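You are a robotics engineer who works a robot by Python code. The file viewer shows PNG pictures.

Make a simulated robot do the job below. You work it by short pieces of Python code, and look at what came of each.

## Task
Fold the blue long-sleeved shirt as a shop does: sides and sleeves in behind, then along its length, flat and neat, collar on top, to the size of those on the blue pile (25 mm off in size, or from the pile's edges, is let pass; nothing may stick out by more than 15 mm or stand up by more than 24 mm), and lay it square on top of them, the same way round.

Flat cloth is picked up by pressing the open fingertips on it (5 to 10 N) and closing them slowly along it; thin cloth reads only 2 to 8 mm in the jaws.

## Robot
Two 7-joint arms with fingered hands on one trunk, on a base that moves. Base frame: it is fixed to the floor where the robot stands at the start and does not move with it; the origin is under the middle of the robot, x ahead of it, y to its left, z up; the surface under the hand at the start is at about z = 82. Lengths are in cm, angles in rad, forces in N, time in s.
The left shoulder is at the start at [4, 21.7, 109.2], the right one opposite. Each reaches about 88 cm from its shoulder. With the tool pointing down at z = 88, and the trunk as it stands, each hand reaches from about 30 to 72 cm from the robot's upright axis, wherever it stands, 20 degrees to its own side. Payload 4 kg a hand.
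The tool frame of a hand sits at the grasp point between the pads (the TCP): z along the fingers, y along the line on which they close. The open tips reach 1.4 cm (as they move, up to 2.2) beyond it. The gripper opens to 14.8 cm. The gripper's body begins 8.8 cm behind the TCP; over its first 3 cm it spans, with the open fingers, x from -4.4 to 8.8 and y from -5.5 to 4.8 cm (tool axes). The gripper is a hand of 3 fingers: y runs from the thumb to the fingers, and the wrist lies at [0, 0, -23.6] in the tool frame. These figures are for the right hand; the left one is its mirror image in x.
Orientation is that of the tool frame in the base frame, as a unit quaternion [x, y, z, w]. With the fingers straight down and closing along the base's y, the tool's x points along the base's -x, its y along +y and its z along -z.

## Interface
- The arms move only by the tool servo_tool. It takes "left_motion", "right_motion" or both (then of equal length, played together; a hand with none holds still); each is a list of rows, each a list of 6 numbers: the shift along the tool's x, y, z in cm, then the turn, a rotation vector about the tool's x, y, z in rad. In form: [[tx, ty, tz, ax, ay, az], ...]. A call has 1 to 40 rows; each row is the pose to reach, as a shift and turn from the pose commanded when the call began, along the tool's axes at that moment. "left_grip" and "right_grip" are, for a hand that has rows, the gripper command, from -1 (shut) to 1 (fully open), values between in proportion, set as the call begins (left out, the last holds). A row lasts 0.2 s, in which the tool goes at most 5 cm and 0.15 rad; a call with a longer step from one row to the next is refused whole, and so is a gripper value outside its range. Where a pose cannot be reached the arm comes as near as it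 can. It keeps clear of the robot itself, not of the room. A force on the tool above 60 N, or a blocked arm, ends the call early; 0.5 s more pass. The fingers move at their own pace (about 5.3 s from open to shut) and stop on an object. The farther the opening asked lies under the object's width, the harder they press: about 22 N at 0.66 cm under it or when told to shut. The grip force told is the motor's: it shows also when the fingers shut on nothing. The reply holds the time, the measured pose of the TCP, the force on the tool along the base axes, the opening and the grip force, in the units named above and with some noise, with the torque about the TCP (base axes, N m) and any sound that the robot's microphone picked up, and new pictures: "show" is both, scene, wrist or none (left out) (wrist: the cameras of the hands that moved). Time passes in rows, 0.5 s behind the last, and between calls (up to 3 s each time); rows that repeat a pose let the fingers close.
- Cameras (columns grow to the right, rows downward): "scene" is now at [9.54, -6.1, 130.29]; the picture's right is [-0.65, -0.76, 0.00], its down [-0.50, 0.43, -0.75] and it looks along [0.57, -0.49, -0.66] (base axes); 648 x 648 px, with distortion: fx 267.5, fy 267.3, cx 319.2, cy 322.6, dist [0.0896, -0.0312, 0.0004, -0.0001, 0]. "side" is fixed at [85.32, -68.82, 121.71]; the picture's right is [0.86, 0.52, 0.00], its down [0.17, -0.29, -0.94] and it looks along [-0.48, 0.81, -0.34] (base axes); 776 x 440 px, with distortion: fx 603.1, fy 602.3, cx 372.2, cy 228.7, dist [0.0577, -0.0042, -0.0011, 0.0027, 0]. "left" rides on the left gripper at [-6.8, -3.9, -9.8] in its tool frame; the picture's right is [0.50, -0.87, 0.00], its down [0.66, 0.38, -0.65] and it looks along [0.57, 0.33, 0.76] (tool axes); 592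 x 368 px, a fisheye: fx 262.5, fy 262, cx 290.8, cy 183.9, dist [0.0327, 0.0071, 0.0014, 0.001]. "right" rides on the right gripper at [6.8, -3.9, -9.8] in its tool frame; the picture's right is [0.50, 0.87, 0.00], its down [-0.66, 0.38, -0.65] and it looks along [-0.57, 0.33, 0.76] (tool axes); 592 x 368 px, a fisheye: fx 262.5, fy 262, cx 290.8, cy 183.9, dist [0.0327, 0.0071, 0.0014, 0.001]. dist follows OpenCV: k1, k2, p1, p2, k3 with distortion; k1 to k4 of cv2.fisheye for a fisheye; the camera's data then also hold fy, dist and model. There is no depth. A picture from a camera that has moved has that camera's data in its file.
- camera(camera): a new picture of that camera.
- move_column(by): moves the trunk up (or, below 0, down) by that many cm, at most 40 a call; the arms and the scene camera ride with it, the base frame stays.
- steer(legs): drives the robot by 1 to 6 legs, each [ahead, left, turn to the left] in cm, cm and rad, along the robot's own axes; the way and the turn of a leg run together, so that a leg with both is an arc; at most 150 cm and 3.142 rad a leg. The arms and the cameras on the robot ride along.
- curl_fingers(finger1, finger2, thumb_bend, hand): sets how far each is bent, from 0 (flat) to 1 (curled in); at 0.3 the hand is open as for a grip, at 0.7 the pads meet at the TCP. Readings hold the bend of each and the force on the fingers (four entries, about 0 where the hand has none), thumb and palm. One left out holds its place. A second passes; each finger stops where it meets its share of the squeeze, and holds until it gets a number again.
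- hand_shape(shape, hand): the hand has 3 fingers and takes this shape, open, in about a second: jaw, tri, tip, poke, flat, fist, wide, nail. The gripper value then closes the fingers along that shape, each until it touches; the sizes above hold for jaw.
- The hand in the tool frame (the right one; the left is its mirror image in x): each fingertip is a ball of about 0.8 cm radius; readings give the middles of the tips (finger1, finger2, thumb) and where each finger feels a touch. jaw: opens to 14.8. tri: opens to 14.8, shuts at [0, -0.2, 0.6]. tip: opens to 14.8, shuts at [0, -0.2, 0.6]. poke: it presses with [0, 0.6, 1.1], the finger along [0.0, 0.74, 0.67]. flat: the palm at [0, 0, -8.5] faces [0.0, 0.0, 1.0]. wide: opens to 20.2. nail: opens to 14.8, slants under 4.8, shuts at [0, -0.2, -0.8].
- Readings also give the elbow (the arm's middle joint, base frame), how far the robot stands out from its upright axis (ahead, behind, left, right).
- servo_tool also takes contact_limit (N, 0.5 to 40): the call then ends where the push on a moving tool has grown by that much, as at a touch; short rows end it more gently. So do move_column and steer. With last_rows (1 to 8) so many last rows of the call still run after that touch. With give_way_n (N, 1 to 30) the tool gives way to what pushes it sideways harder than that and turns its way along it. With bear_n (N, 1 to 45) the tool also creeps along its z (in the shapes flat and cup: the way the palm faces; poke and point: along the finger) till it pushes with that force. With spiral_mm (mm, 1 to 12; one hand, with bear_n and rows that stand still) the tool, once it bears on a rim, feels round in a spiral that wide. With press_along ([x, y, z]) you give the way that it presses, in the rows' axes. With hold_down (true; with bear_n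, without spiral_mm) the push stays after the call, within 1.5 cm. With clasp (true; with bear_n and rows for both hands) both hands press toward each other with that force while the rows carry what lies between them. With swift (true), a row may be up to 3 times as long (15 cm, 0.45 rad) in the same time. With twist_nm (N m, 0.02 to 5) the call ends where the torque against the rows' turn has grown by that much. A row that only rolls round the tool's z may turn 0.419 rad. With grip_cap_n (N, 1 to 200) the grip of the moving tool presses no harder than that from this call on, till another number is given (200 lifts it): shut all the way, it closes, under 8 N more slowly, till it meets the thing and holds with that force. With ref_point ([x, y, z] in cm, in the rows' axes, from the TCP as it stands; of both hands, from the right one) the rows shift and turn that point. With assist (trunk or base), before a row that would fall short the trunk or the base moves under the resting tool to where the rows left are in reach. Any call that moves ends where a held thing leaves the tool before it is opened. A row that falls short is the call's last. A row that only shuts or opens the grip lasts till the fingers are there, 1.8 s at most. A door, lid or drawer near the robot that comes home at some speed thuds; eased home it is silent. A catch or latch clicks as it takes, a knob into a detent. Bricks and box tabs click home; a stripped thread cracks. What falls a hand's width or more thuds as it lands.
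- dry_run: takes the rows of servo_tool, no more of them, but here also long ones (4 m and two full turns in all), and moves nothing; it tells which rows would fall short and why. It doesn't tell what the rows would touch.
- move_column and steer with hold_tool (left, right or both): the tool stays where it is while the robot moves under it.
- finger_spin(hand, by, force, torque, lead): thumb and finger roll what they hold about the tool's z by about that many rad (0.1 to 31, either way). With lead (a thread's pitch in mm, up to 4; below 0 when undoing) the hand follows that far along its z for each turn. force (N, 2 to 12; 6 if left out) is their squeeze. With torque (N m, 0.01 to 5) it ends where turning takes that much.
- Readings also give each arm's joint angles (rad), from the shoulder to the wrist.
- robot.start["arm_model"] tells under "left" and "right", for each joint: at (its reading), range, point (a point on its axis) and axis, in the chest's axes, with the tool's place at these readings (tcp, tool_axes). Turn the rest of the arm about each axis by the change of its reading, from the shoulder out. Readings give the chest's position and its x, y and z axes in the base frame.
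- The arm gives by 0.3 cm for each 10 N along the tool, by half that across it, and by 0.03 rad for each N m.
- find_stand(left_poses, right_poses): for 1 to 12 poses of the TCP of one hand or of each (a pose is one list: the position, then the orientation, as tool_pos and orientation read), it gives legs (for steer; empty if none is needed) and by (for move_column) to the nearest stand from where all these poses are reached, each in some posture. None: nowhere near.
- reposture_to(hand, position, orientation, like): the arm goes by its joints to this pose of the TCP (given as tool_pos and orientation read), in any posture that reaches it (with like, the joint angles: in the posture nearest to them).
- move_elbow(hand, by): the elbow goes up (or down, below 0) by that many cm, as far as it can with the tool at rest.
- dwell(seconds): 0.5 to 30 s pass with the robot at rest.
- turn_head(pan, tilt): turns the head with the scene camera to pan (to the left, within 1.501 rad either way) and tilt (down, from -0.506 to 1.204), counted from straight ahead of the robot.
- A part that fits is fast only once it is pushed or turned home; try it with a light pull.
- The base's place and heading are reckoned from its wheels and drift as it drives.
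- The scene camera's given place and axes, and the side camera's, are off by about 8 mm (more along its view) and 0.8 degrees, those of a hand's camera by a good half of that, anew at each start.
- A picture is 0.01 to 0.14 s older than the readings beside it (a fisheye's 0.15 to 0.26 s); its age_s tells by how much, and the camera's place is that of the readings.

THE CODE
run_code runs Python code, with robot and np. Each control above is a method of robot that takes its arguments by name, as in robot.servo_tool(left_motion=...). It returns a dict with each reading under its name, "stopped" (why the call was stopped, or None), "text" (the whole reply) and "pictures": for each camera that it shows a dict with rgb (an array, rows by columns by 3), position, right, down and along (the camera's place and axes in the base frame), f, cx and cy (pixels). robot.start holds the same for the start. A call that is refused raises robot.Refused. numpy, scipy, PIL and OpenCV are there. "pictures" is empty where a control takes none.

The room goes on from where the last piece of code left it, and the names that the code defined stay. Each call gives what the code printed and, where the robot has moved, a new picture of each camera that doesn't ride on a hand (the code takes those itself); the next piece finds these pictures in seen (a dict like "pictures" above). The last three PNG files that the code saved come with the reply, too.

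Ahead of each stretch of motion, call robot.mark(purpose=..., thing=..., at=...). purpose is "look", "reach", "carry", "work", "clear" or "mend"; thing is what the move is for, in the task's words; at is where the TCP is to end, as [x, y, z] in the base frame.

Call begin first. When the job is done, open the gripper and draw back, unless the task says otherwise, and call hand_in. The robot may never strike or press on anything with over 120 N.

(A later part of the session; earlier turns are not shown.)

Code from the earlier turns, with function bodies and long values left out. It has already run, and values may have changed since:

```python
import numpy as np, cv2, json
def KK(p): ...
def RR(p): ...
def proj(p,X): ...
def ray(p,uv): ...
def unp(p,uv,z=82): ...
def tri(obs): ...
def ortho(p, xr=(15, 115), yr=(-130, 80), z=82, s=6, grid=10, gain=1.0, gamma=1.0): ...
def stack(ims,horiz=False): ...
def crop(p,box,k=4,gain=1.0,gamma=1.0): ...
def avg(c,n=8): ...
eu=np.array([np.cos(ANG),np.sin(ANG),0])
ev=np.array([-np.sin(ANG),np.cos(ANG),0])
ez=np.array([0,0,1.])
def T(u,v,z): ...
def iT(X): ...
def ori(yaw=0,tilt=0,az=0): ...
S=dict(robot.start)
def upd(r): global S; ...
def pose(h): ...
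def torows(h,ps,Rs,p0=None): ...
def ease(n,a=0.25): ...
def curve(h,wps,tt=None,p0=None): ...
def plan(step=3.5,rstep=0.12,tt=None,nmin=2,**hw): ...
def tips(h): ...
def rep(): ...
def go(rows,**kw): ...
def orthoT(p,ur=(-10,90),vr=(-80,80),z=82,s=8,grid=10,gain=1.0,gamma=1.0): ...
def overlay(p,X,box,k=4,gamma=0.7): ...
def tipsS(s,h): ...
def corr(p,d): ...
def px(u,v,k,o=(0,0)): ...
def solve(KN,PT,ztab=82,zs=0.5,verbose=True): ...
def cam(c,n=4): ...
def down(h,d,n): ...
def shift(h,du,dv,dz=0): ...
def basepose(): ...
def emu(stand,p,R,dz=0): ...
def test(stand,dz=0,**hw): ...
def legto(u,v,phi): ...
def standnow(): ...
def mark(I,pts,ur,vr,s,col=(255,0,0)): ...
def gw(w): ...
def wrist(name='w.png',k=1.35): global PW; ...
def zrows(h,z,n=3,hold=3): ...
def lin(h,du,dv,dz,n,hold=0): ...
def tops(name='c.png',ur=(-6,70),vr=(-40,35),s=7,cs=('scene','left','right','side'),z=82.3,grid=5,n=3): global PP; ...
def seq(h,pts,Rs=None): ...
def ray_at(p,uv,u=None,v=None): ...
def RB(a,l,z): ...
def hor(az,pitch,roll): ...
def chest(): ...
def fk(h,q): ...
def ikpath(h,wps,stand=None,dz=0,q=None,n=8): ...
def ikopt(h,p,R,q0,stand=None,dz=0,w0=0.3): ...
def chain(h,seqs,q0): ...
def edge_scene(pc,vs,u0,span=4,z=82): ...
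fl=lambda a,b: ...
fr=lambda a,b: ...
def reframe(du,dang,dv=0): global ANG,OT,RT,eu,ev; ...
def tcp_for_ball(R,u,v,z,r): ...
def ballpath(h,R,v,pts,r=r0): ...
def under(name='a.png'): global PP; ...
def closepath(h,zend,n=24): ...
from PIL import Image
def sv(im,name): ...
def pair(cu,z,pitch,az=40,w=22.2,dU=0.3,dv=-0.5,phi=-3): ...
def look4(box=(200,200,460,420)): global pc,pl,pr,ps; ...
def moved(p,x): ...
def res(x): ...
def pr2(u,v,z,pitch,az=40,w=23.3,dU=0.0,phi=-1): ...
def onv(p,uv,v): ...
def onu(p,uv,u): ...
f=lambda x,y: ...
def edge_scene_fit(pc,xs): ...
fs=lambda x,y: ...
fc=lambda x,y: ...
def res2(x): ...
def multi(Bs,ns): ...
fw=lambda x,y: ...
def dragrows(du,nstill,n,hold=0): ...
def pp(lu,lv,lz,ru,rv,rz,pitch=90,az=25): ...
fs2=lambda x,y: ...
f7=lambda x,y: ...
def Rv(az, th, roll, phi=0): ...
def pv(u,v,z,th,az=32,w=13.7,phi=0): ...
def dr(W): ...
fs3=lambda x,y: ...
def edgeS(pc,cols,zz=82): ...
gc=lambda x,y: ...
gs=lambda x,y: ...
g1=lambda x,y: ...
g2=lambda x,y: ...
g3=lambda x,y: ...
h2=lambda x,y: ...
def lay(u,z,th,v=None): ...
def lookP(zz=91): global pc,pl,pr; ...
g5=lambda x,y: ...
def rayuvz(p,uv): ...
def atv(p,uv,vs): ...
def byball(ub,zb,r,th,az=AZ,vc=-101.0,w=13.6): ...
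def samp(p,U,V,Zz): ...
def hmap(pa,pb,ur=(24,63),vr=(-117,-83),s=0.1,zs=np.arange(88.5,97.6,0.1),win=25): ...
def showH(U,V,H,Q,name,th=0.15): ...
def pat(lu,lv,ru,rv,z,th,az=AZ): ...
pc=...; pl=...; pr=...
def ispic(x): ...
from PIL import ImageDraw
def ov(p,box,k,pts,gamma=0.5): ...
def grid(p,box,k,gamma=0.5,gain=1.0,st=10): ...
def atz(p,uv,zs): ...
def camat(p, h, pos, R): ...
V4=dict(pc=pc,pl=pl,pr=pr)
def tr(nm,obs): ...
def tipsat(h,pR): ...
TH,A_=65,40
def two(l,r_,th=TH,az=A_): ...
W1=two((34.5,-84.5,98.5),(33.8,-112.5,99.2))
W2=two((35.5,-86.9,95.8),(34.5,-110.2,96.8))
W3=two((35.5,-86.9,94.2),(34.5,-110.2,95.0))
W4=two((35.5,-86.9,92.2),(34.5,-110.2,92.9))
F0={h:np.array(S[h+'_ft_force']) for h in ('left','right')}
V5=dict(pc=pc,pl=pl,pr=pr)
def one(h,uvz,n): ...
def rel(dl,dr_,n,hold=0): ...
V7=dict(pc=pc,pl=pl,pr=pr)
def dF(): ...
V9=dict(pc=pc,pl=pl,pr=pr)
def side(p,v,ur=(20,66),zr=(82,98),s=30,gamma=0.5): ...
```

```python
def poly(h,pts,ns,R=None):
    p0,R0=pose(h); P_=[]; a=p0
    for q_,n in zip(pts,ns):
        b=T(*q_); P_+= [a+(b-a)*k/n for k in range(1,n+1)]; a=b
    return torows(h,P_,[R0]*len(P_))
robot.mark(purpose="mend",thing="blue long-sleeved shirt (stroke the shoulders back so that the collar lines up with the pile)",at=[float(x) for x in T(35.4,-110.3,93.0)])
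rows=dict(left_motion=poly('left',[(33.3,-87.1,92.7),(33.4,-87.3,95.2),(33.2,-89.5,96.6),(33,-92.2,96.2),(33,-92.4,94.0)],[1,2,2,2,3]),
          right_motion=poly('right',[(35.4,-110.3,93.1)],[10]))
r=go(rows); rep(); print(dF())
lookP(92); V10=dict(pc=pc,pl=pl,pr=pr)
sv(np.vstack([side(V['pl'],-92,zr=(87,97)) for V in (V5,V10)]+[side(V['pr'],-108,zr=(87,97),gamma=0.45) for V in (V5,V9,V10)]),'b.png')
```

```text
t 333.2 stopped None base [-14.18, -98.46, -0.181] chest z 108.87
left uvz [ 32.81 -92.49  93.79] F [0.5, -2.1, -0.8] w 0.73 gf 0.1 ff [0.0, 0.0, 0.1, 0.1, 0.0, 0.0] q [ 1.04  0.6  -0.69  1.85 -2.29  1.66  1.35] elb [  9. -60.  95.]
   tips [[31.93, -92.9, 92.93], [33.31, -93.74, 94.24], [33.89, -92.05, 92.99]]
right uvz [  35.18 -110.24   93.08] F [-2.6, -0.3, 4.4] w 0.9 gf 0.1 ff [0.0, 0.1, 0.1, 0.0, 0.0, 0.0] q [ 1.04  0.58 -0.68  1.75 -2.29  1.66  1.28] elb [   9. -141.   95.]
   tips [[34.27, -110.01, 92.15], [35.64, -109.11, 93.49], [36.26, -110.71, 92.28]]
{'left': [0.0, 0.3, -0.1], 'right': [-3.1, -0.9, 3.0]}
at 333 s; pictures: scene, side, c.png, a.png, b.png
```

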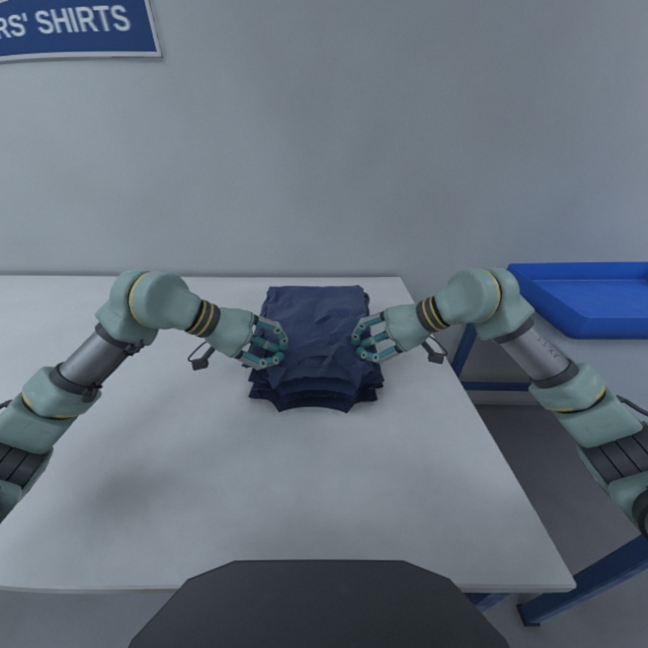

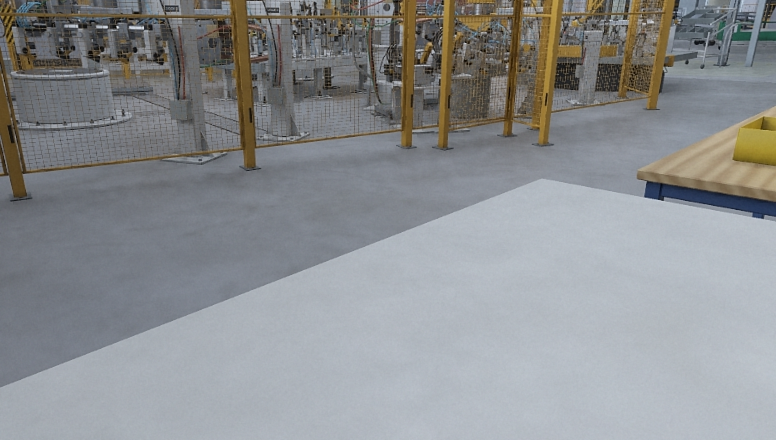

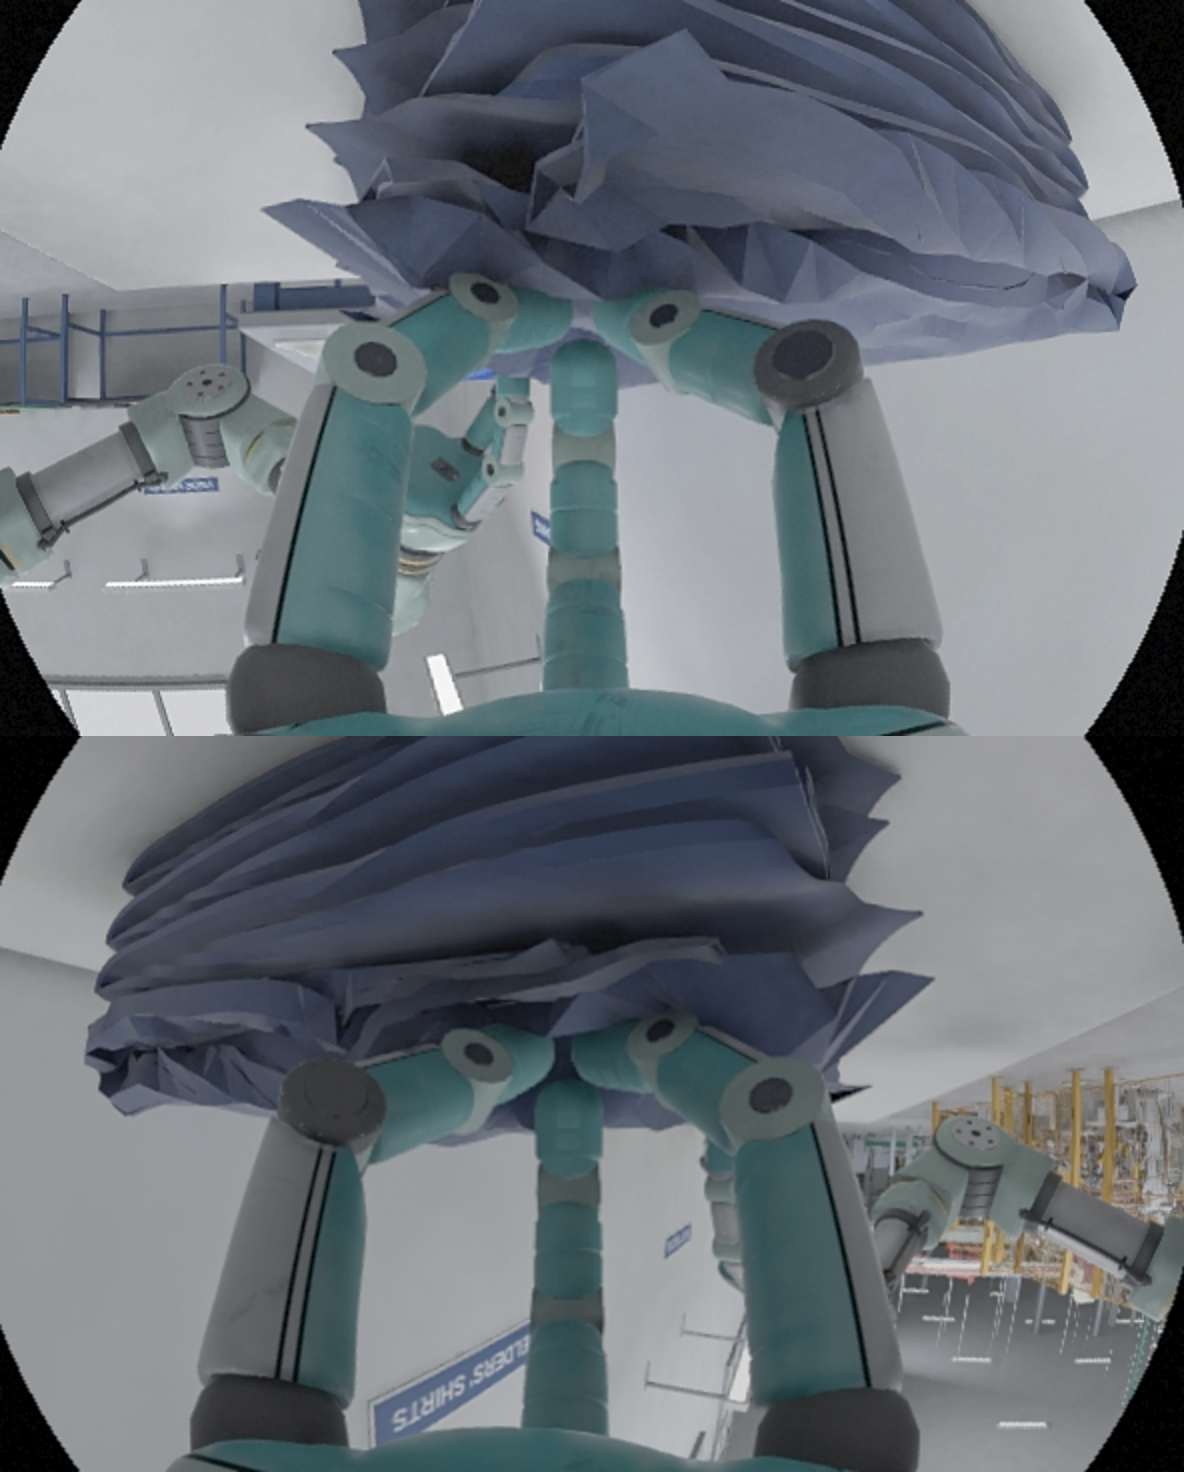

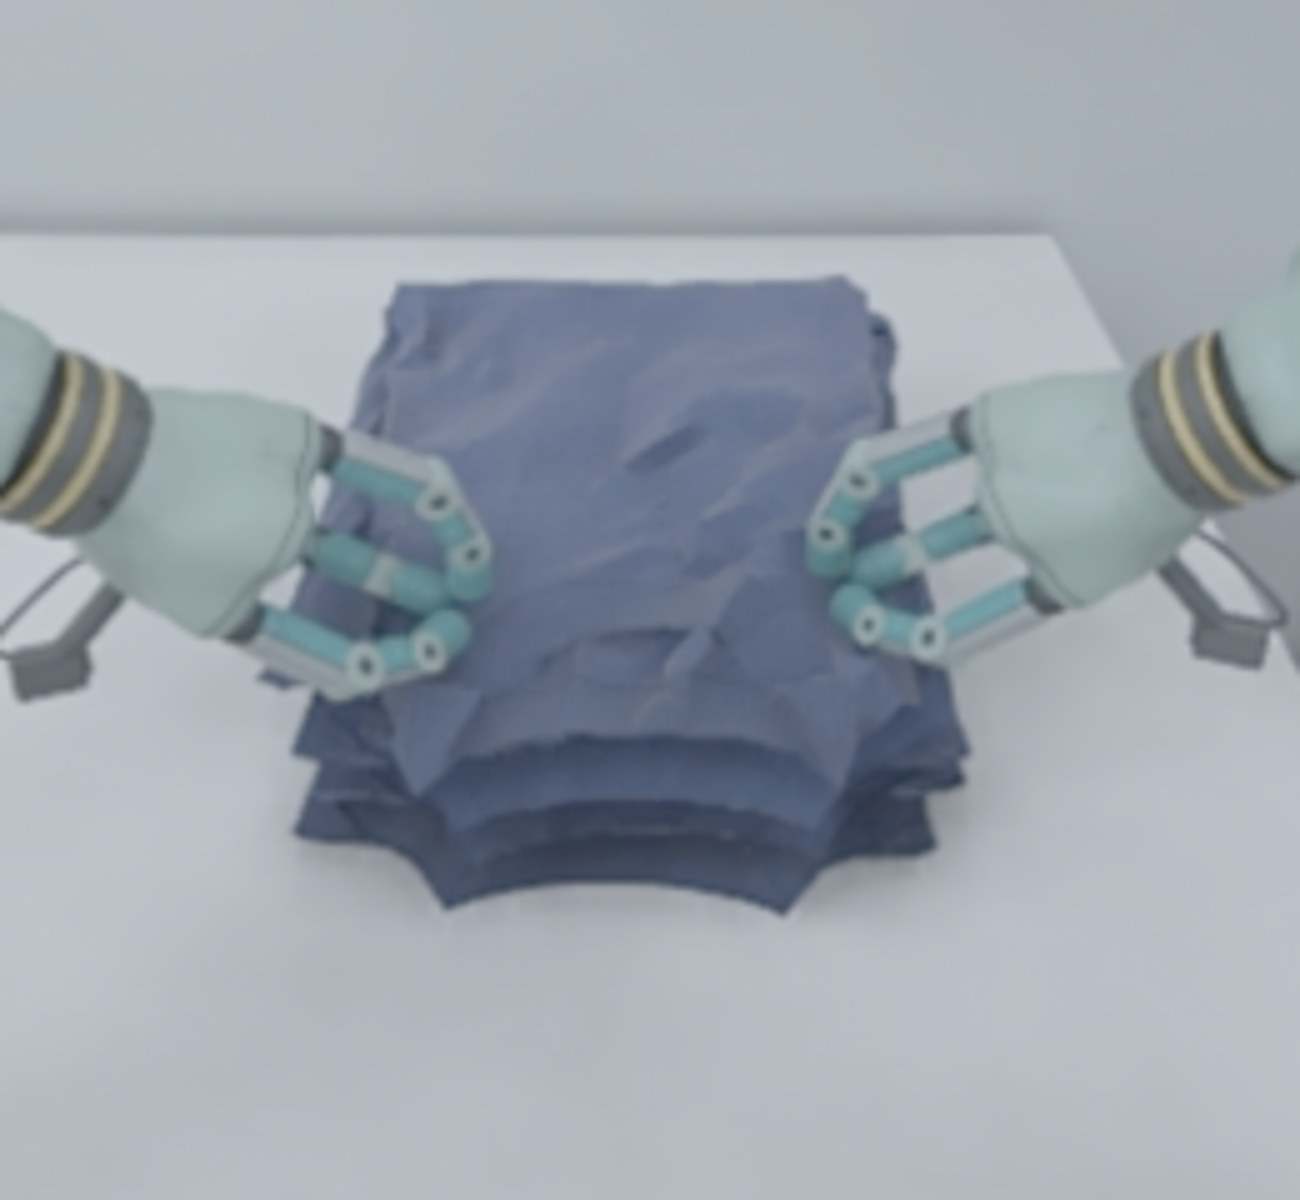

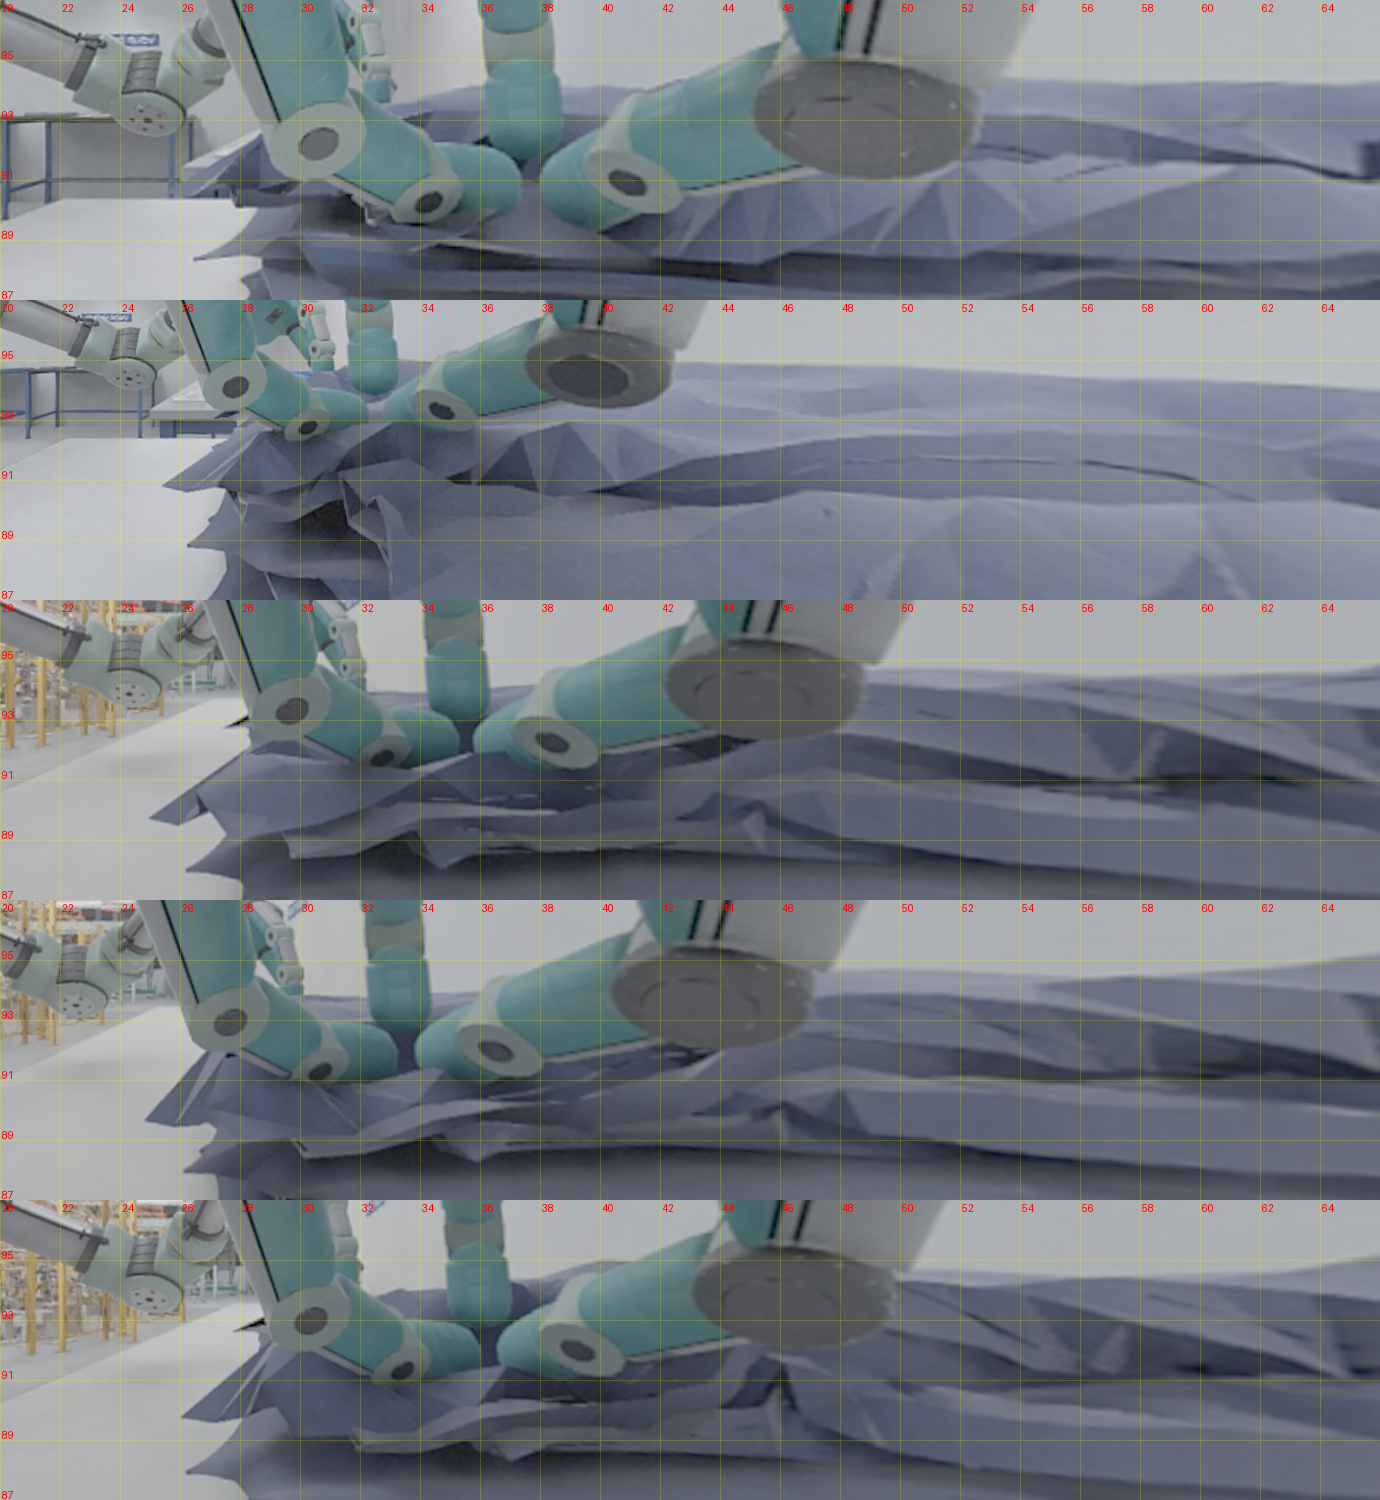

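```python
tr('hem L corner',[(pl,(343,15)),(pc,(241.8,365.8))])
tr('tip L',[(pl,(130.5,104.5)),(pc,(274,388)),(pr,(436.5,175))])
tr('tip R',[(pr,(467.5,121.5)),(pc,(358,388.5))])
tr('pile top tipR',[(pr,(461.5,89)),(V4['pr'],(373,79))])
tr('pile top tipL',[(pl,(152.5,63)),(V4['pl'],(203.5,82))])
print('left far',atv(pl,(568.5,143),[-86,-86.5]),atv(V5['pl'],(516,163),[-86]), 'right far',atv(pr,(42,160),[-113.5,-114]))
sv(grid(pc,(230,275,400,420),8,0.45,1.1),'a.png')
sv(grid(pl,(120,0,400,160),5,0.5),'b.png')
sv(grid(pr,(200,60,480,220),5,0.4),'c.png')
```

```text
hem L corner [ 31.17 -85.2   90.83] [[-1.8, -2.1], [0.0, -0.4]]
tip L [ 25.34 -92.54  90.66] [[0.9, 0.9], [-0.2, -0.2], [0.5, -0.6]]
tip R [  26.02 -108.48   89.89] [[1.7, -1.5], [-0.3, -0.6]]
pile top tipR [  26.24 -108.31   88.09] [[-0.0, -0.6], [0.0, 0.3]]
pile top tipL [ 26.12 -92.85  88.37] [[-0.1, 0.1], [0.0, -0.1]]
left far [[62.4, -86.0, 92.1], [65.9, -86.5, 91.8]] [[61.4, -86.0, 92.1]] right far [[62.2, -113.5, 92.5], [60.2, -114.0, 92.6]]
at 333 s; pictures: a.png, b.png, c.png
```

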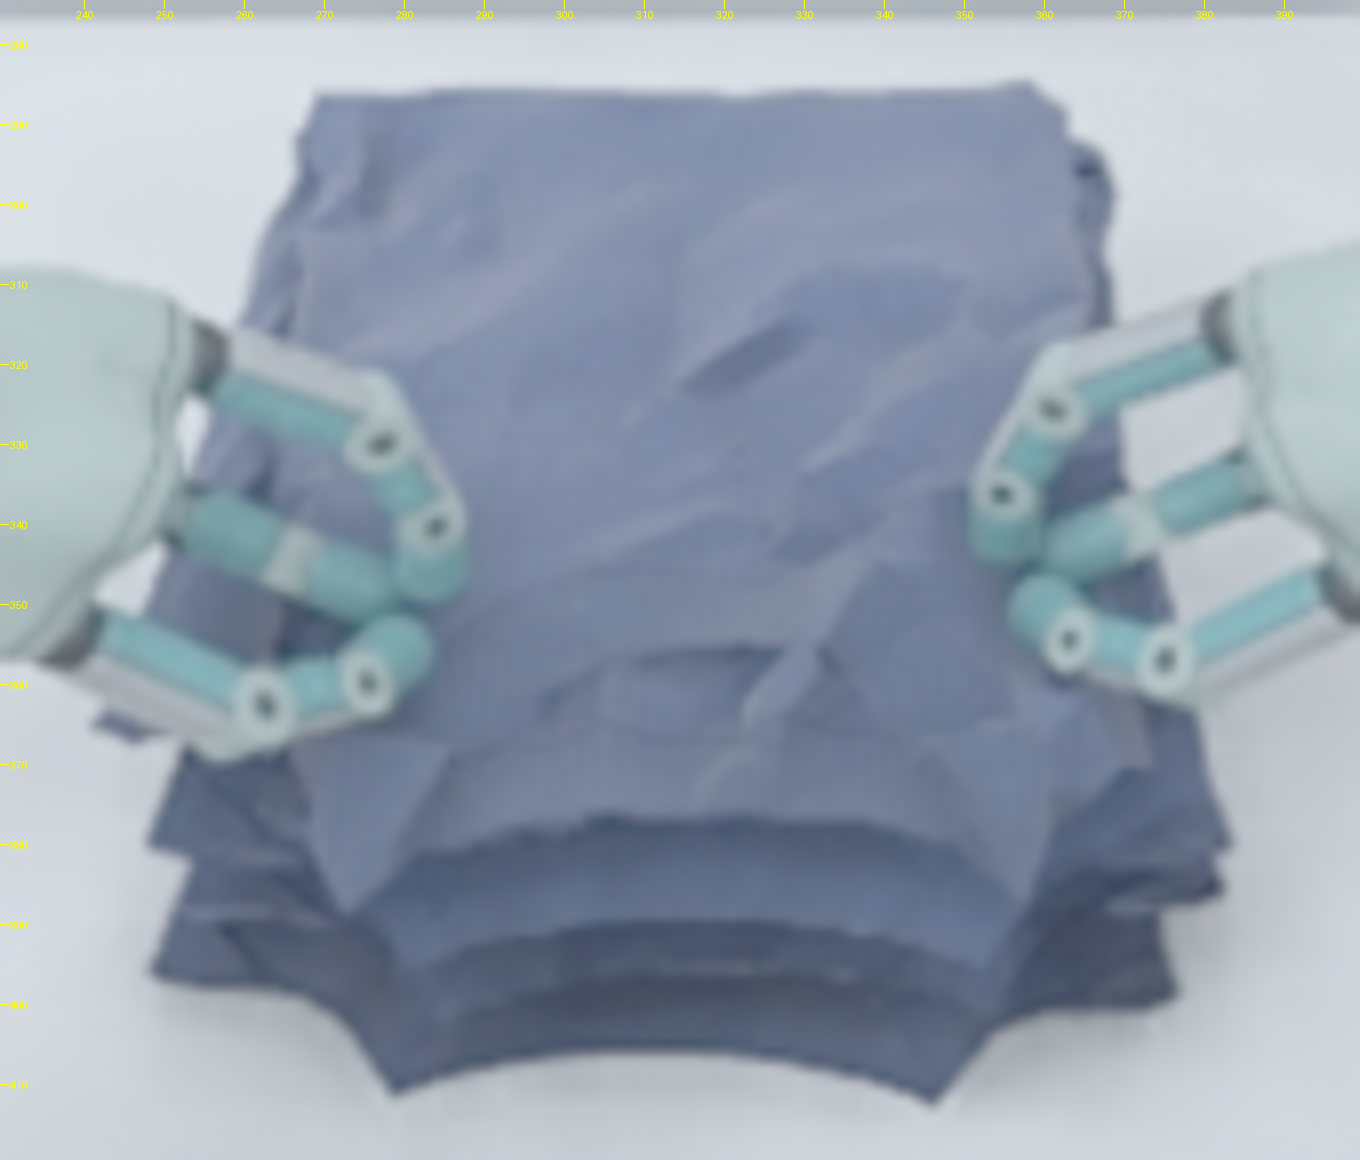

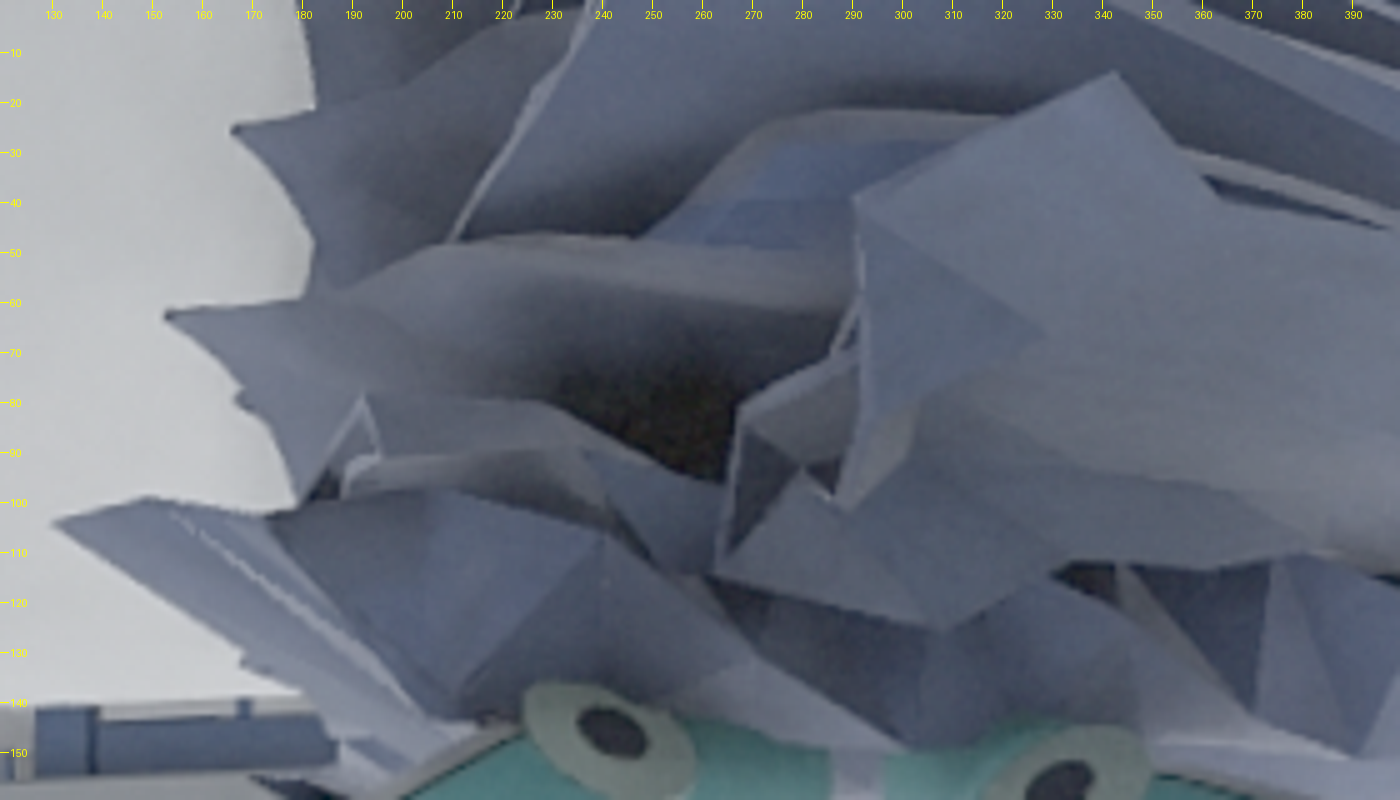

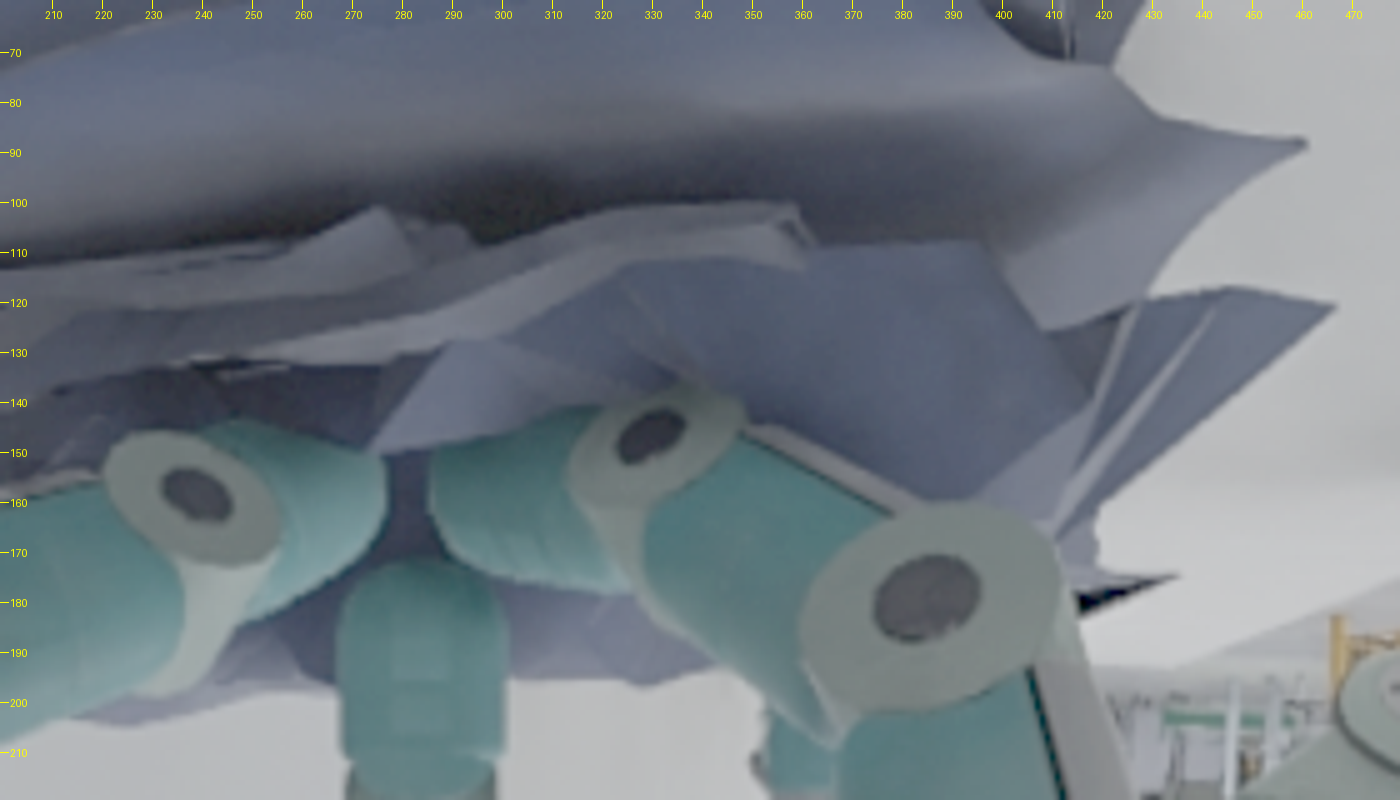

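```python
r=go(one('left',(33,-92.4,92.2),6),contact_limit=3.0); rep(); print(dF())
r=go(rel((1.5,0.7,-0.05),(0.5,0,0.05),5,1)); rep(); print(dF())
lookP(92); V11=dict(pc=pc,pl=pl,pr=pr)
sv(np.vstack([side(V['pl'],-92.3,ur=(22,44),zr=(87,97),s=50) for V in (V11,)]+[side(V['pr'],-108.4,ur=(22,44),zr=(87,97),s=50,gamma=0.45) for V in (V11,)]),'b.png')
```

```text
t 335.3 stopped stopped in row 6 (left hand): the force on the tool changed by as much as was asked; the commanded pose now lies on the row's line, as far along as the tool got base [-14.18, -98.46, -0.181] chest z 108.87
left uvz [ 32.95 -92.44  92.69] F [0.3, -2.2, 1.6] w 0.77 gf 0.1 ff [0.1, 0.0, 0.0, 0.0, 0.0, 0.1] q [ 1.01  0.6  -0.69  1.85 -2.29  1.64  1.34] elb [  8. -60.  94.]
   tips [[31.98, -92.77, 91.86], [33.45, -93.68, 93.14], [33.84, -92.17, 91.94]]
right uvz [  35.14 -110.3    93.09] F [-1.6, -1.4, 3.9] w 0.7 gf 0.1 ff [0.0, 0.0, 0.0, 0.1, 0.0, 0.0] q [ 1.04  0.58 -0.68  1.76 -2.29  1.66  1.28] elb [   9. -141.   95.]
   tips [[34.27, -109.88, 92.31], [35.6, -109.17, 93.5], [36.21, -110.69, 92.35]]
{'left': [-0.1, 0.2, 2.3], 'right': [-1.9, -1.8, 2.5]}
t 337.1 stopped None base [-14.19, -98.46, -0.181] chest z 108.88
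left uvz [ 34.36 -91.76  92.69] F [-2.1, -2.3, 2.1] w 0.62 gf 0.0 ff [0.0, 0.0, 0.1, 0.0, 0.1, 0.0] q [ 1.03  0.6  -0.69  1.78 -2.27  1.64  1.29] elb [  9. -60.  95.]
   tips [[33.33, -92.2, 91.84], [34.85, -93.0, 93.14], [35.24, -91.49, 91.93]]
right uvz [  35.64 -110.27   93.17] F [-2.0, -0.4, 3.2] w 0.8 gf 0.1 ff [0.0, 0.1, 0.0, 0.0, 0.0, 0.0] q [ 1.05  0.58 -0.68  1.73 -2.29  1.66  1.26] elb [  10. -141.   95.]
   tips [[34.61, -109.85, 92.29], [36.1, -109.14, 93.58], [36.71, -110.66, 92.43]]
{'left': [-2.5, -0.3, 2.8], 'right': [-2.5, -0.9, 1.8]}
at 337 s; pictures: scene, side, c.png, a.png, b.png
```

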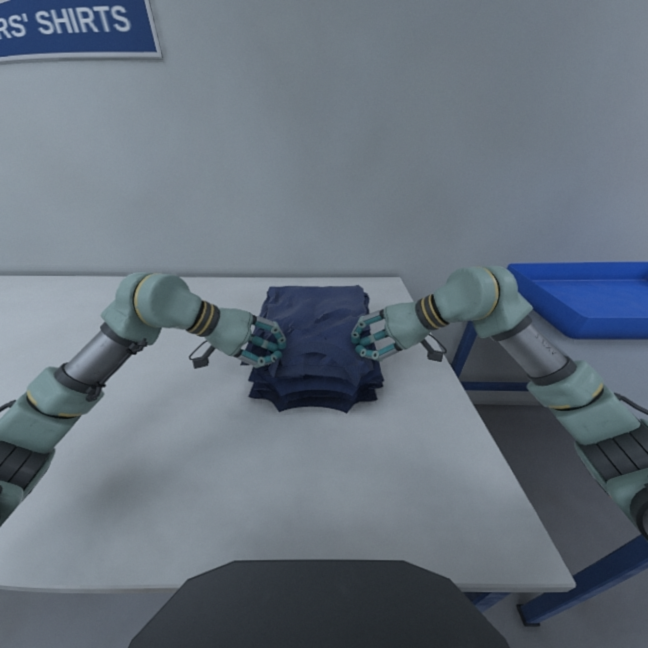

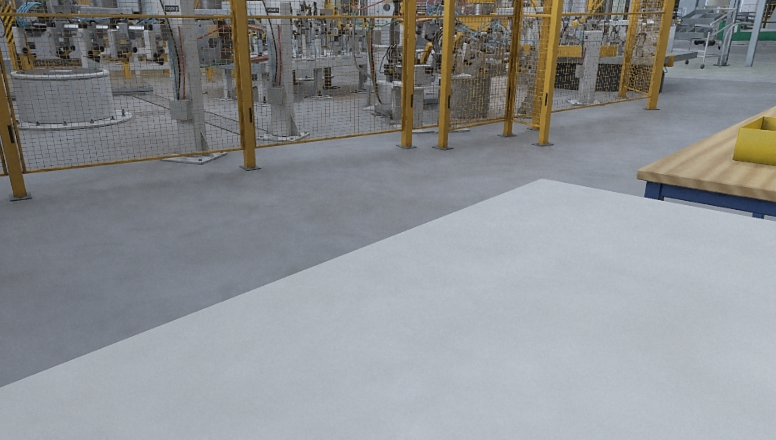

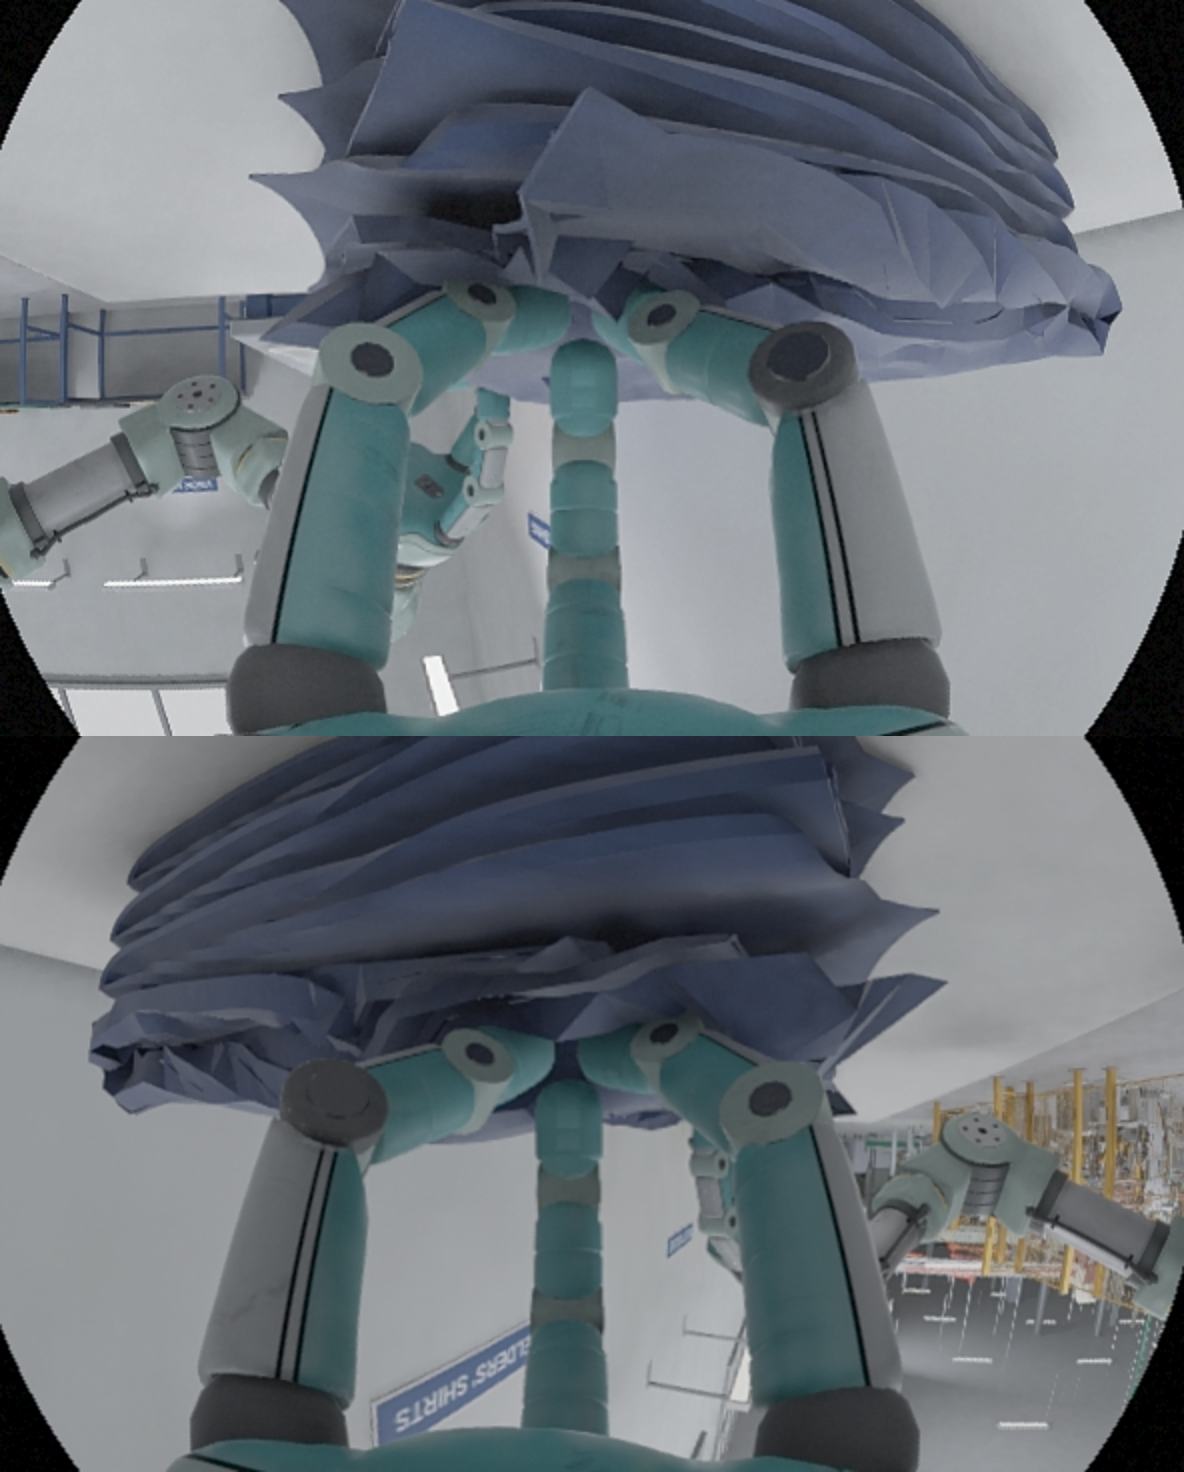

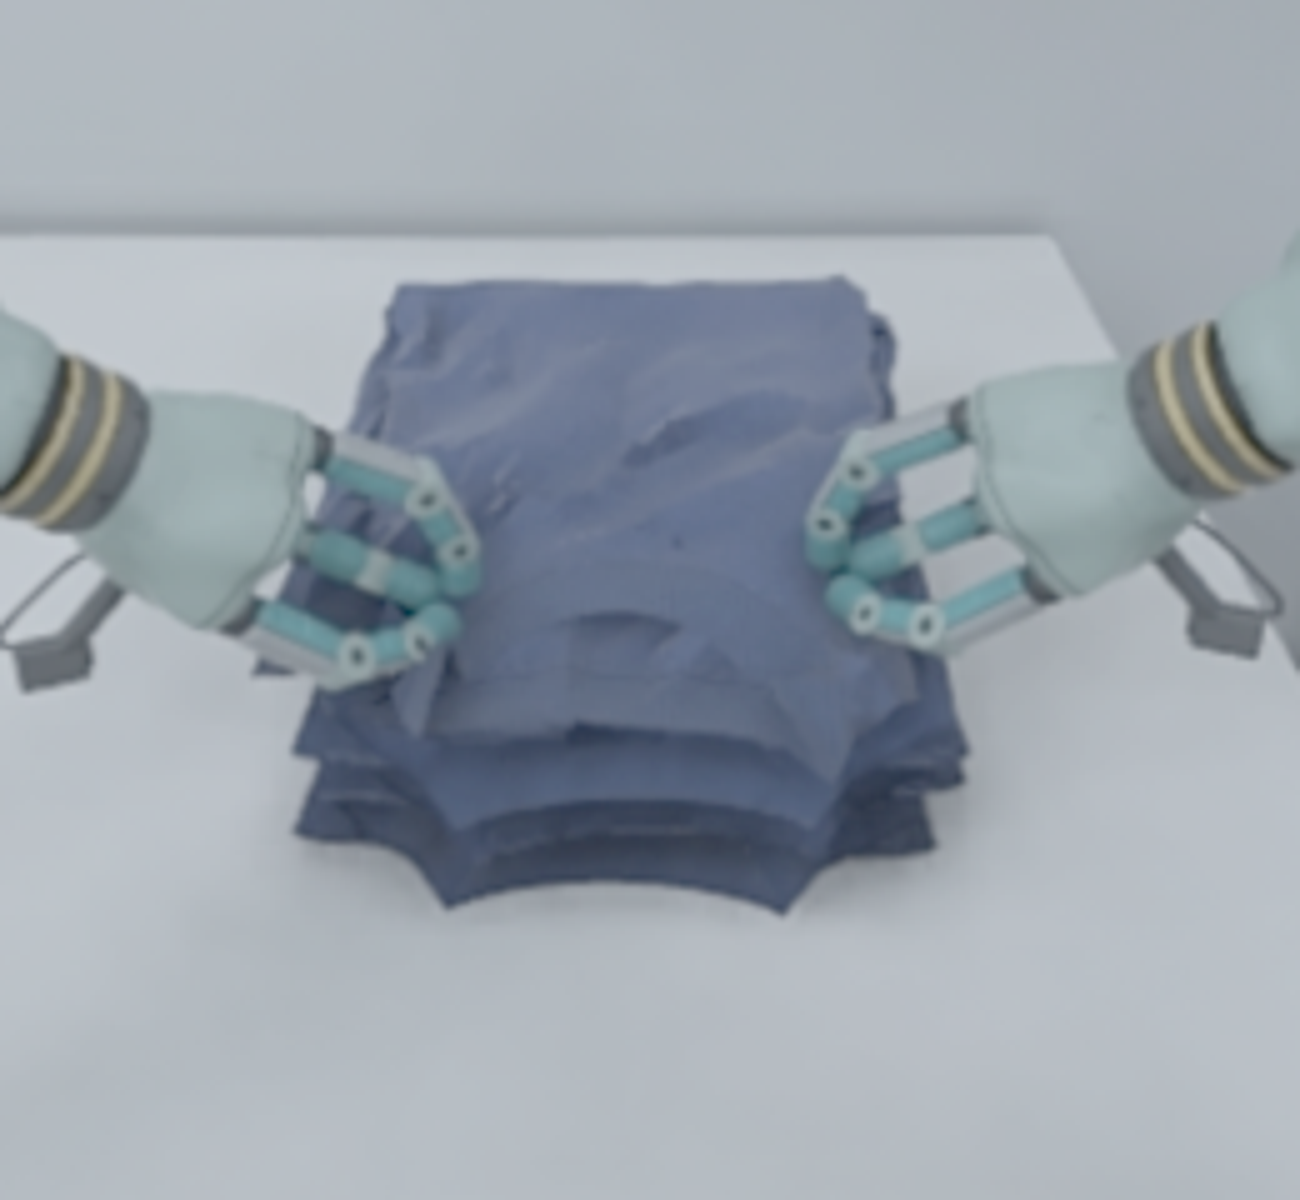

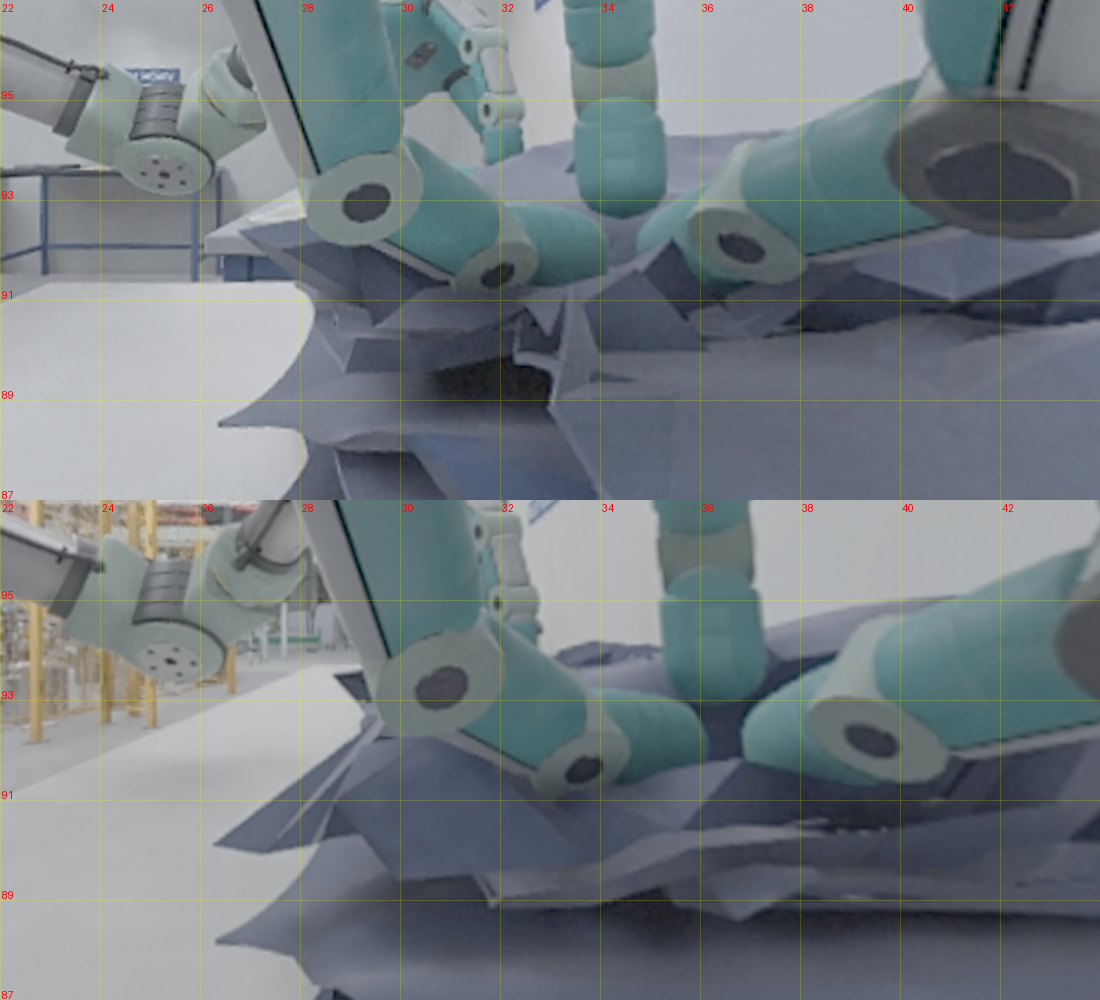

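```python
robot.mark(purpose="clear",thing="blue long-sleeved shirt on the blue pile",at=[float(x) for x in T(31,-79,97.5)])
rows=dict(left_motion=poly('left',[(34.9,-91.8,92.65),(34.9,-91.8,93.6),(34.8,-91.6,96.6),(33.5,-88,98.2),(31,-79,97.5)],[2,2,2,2,4]),
          right_motion=poly('right',[(36.3,-110.3,93.15),(36.3,-110.3,94.1),(36.1,-110.5,97.2),(34.5,-113.5,99),(31,-121,98.5)],[2,2,2,2,4]))
print(robot.dry_run(**rows)['text'].split('\n')[0])
r=go(rows); rep()
lookP(92); V12=dict(pc=pc,pl=pl,pr=pr)
sv(np.vstack([np.asarray(grid(pl,(150,10,500,190),4,0.5)),np.asarray(grid(pr,(80,10,430,190),4,0.45))]),'b.png')
```

```text
every row is in reach
t 340.4 stopped None base [-14.19, -98.46, -0.181] chest z 108.87
left uvz [ 31.13 -78.94  97.48] F [0.5, -1.8, -1.4] w 0.84 gf 0.0 ff [0.0, 0.1, 0.0, 0.1, 0.1, 0.0] q [ 1.03  0.89 -0.56  1.79 -2.02  1.72  1.09] elb [  3. -52.  99.]
   tips [[30.21, -79.27, 96.56], [31.63, -80.18, 97.93], [32.16, -78.46, 96.73]]
right uvz [  31.06 -120.97   98.37] F [0.6, -0.1, 1.2] w 0.73 gf 0.1 ff [0.1, 0.1, 0.1, 0.0, 0.1, 0.0] q [ 1.05  0.85 -0.56  1.84 -2.08  1.75  1.16] elb [   4. -149.   99.]
   tips [[30.12, -120.56, 97.38], [31.52, -119.84, 98.78], [32.13, -121.37, 97.63]]
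at 340 s; pictures: scene, side, c.png, a.png, b.png
```

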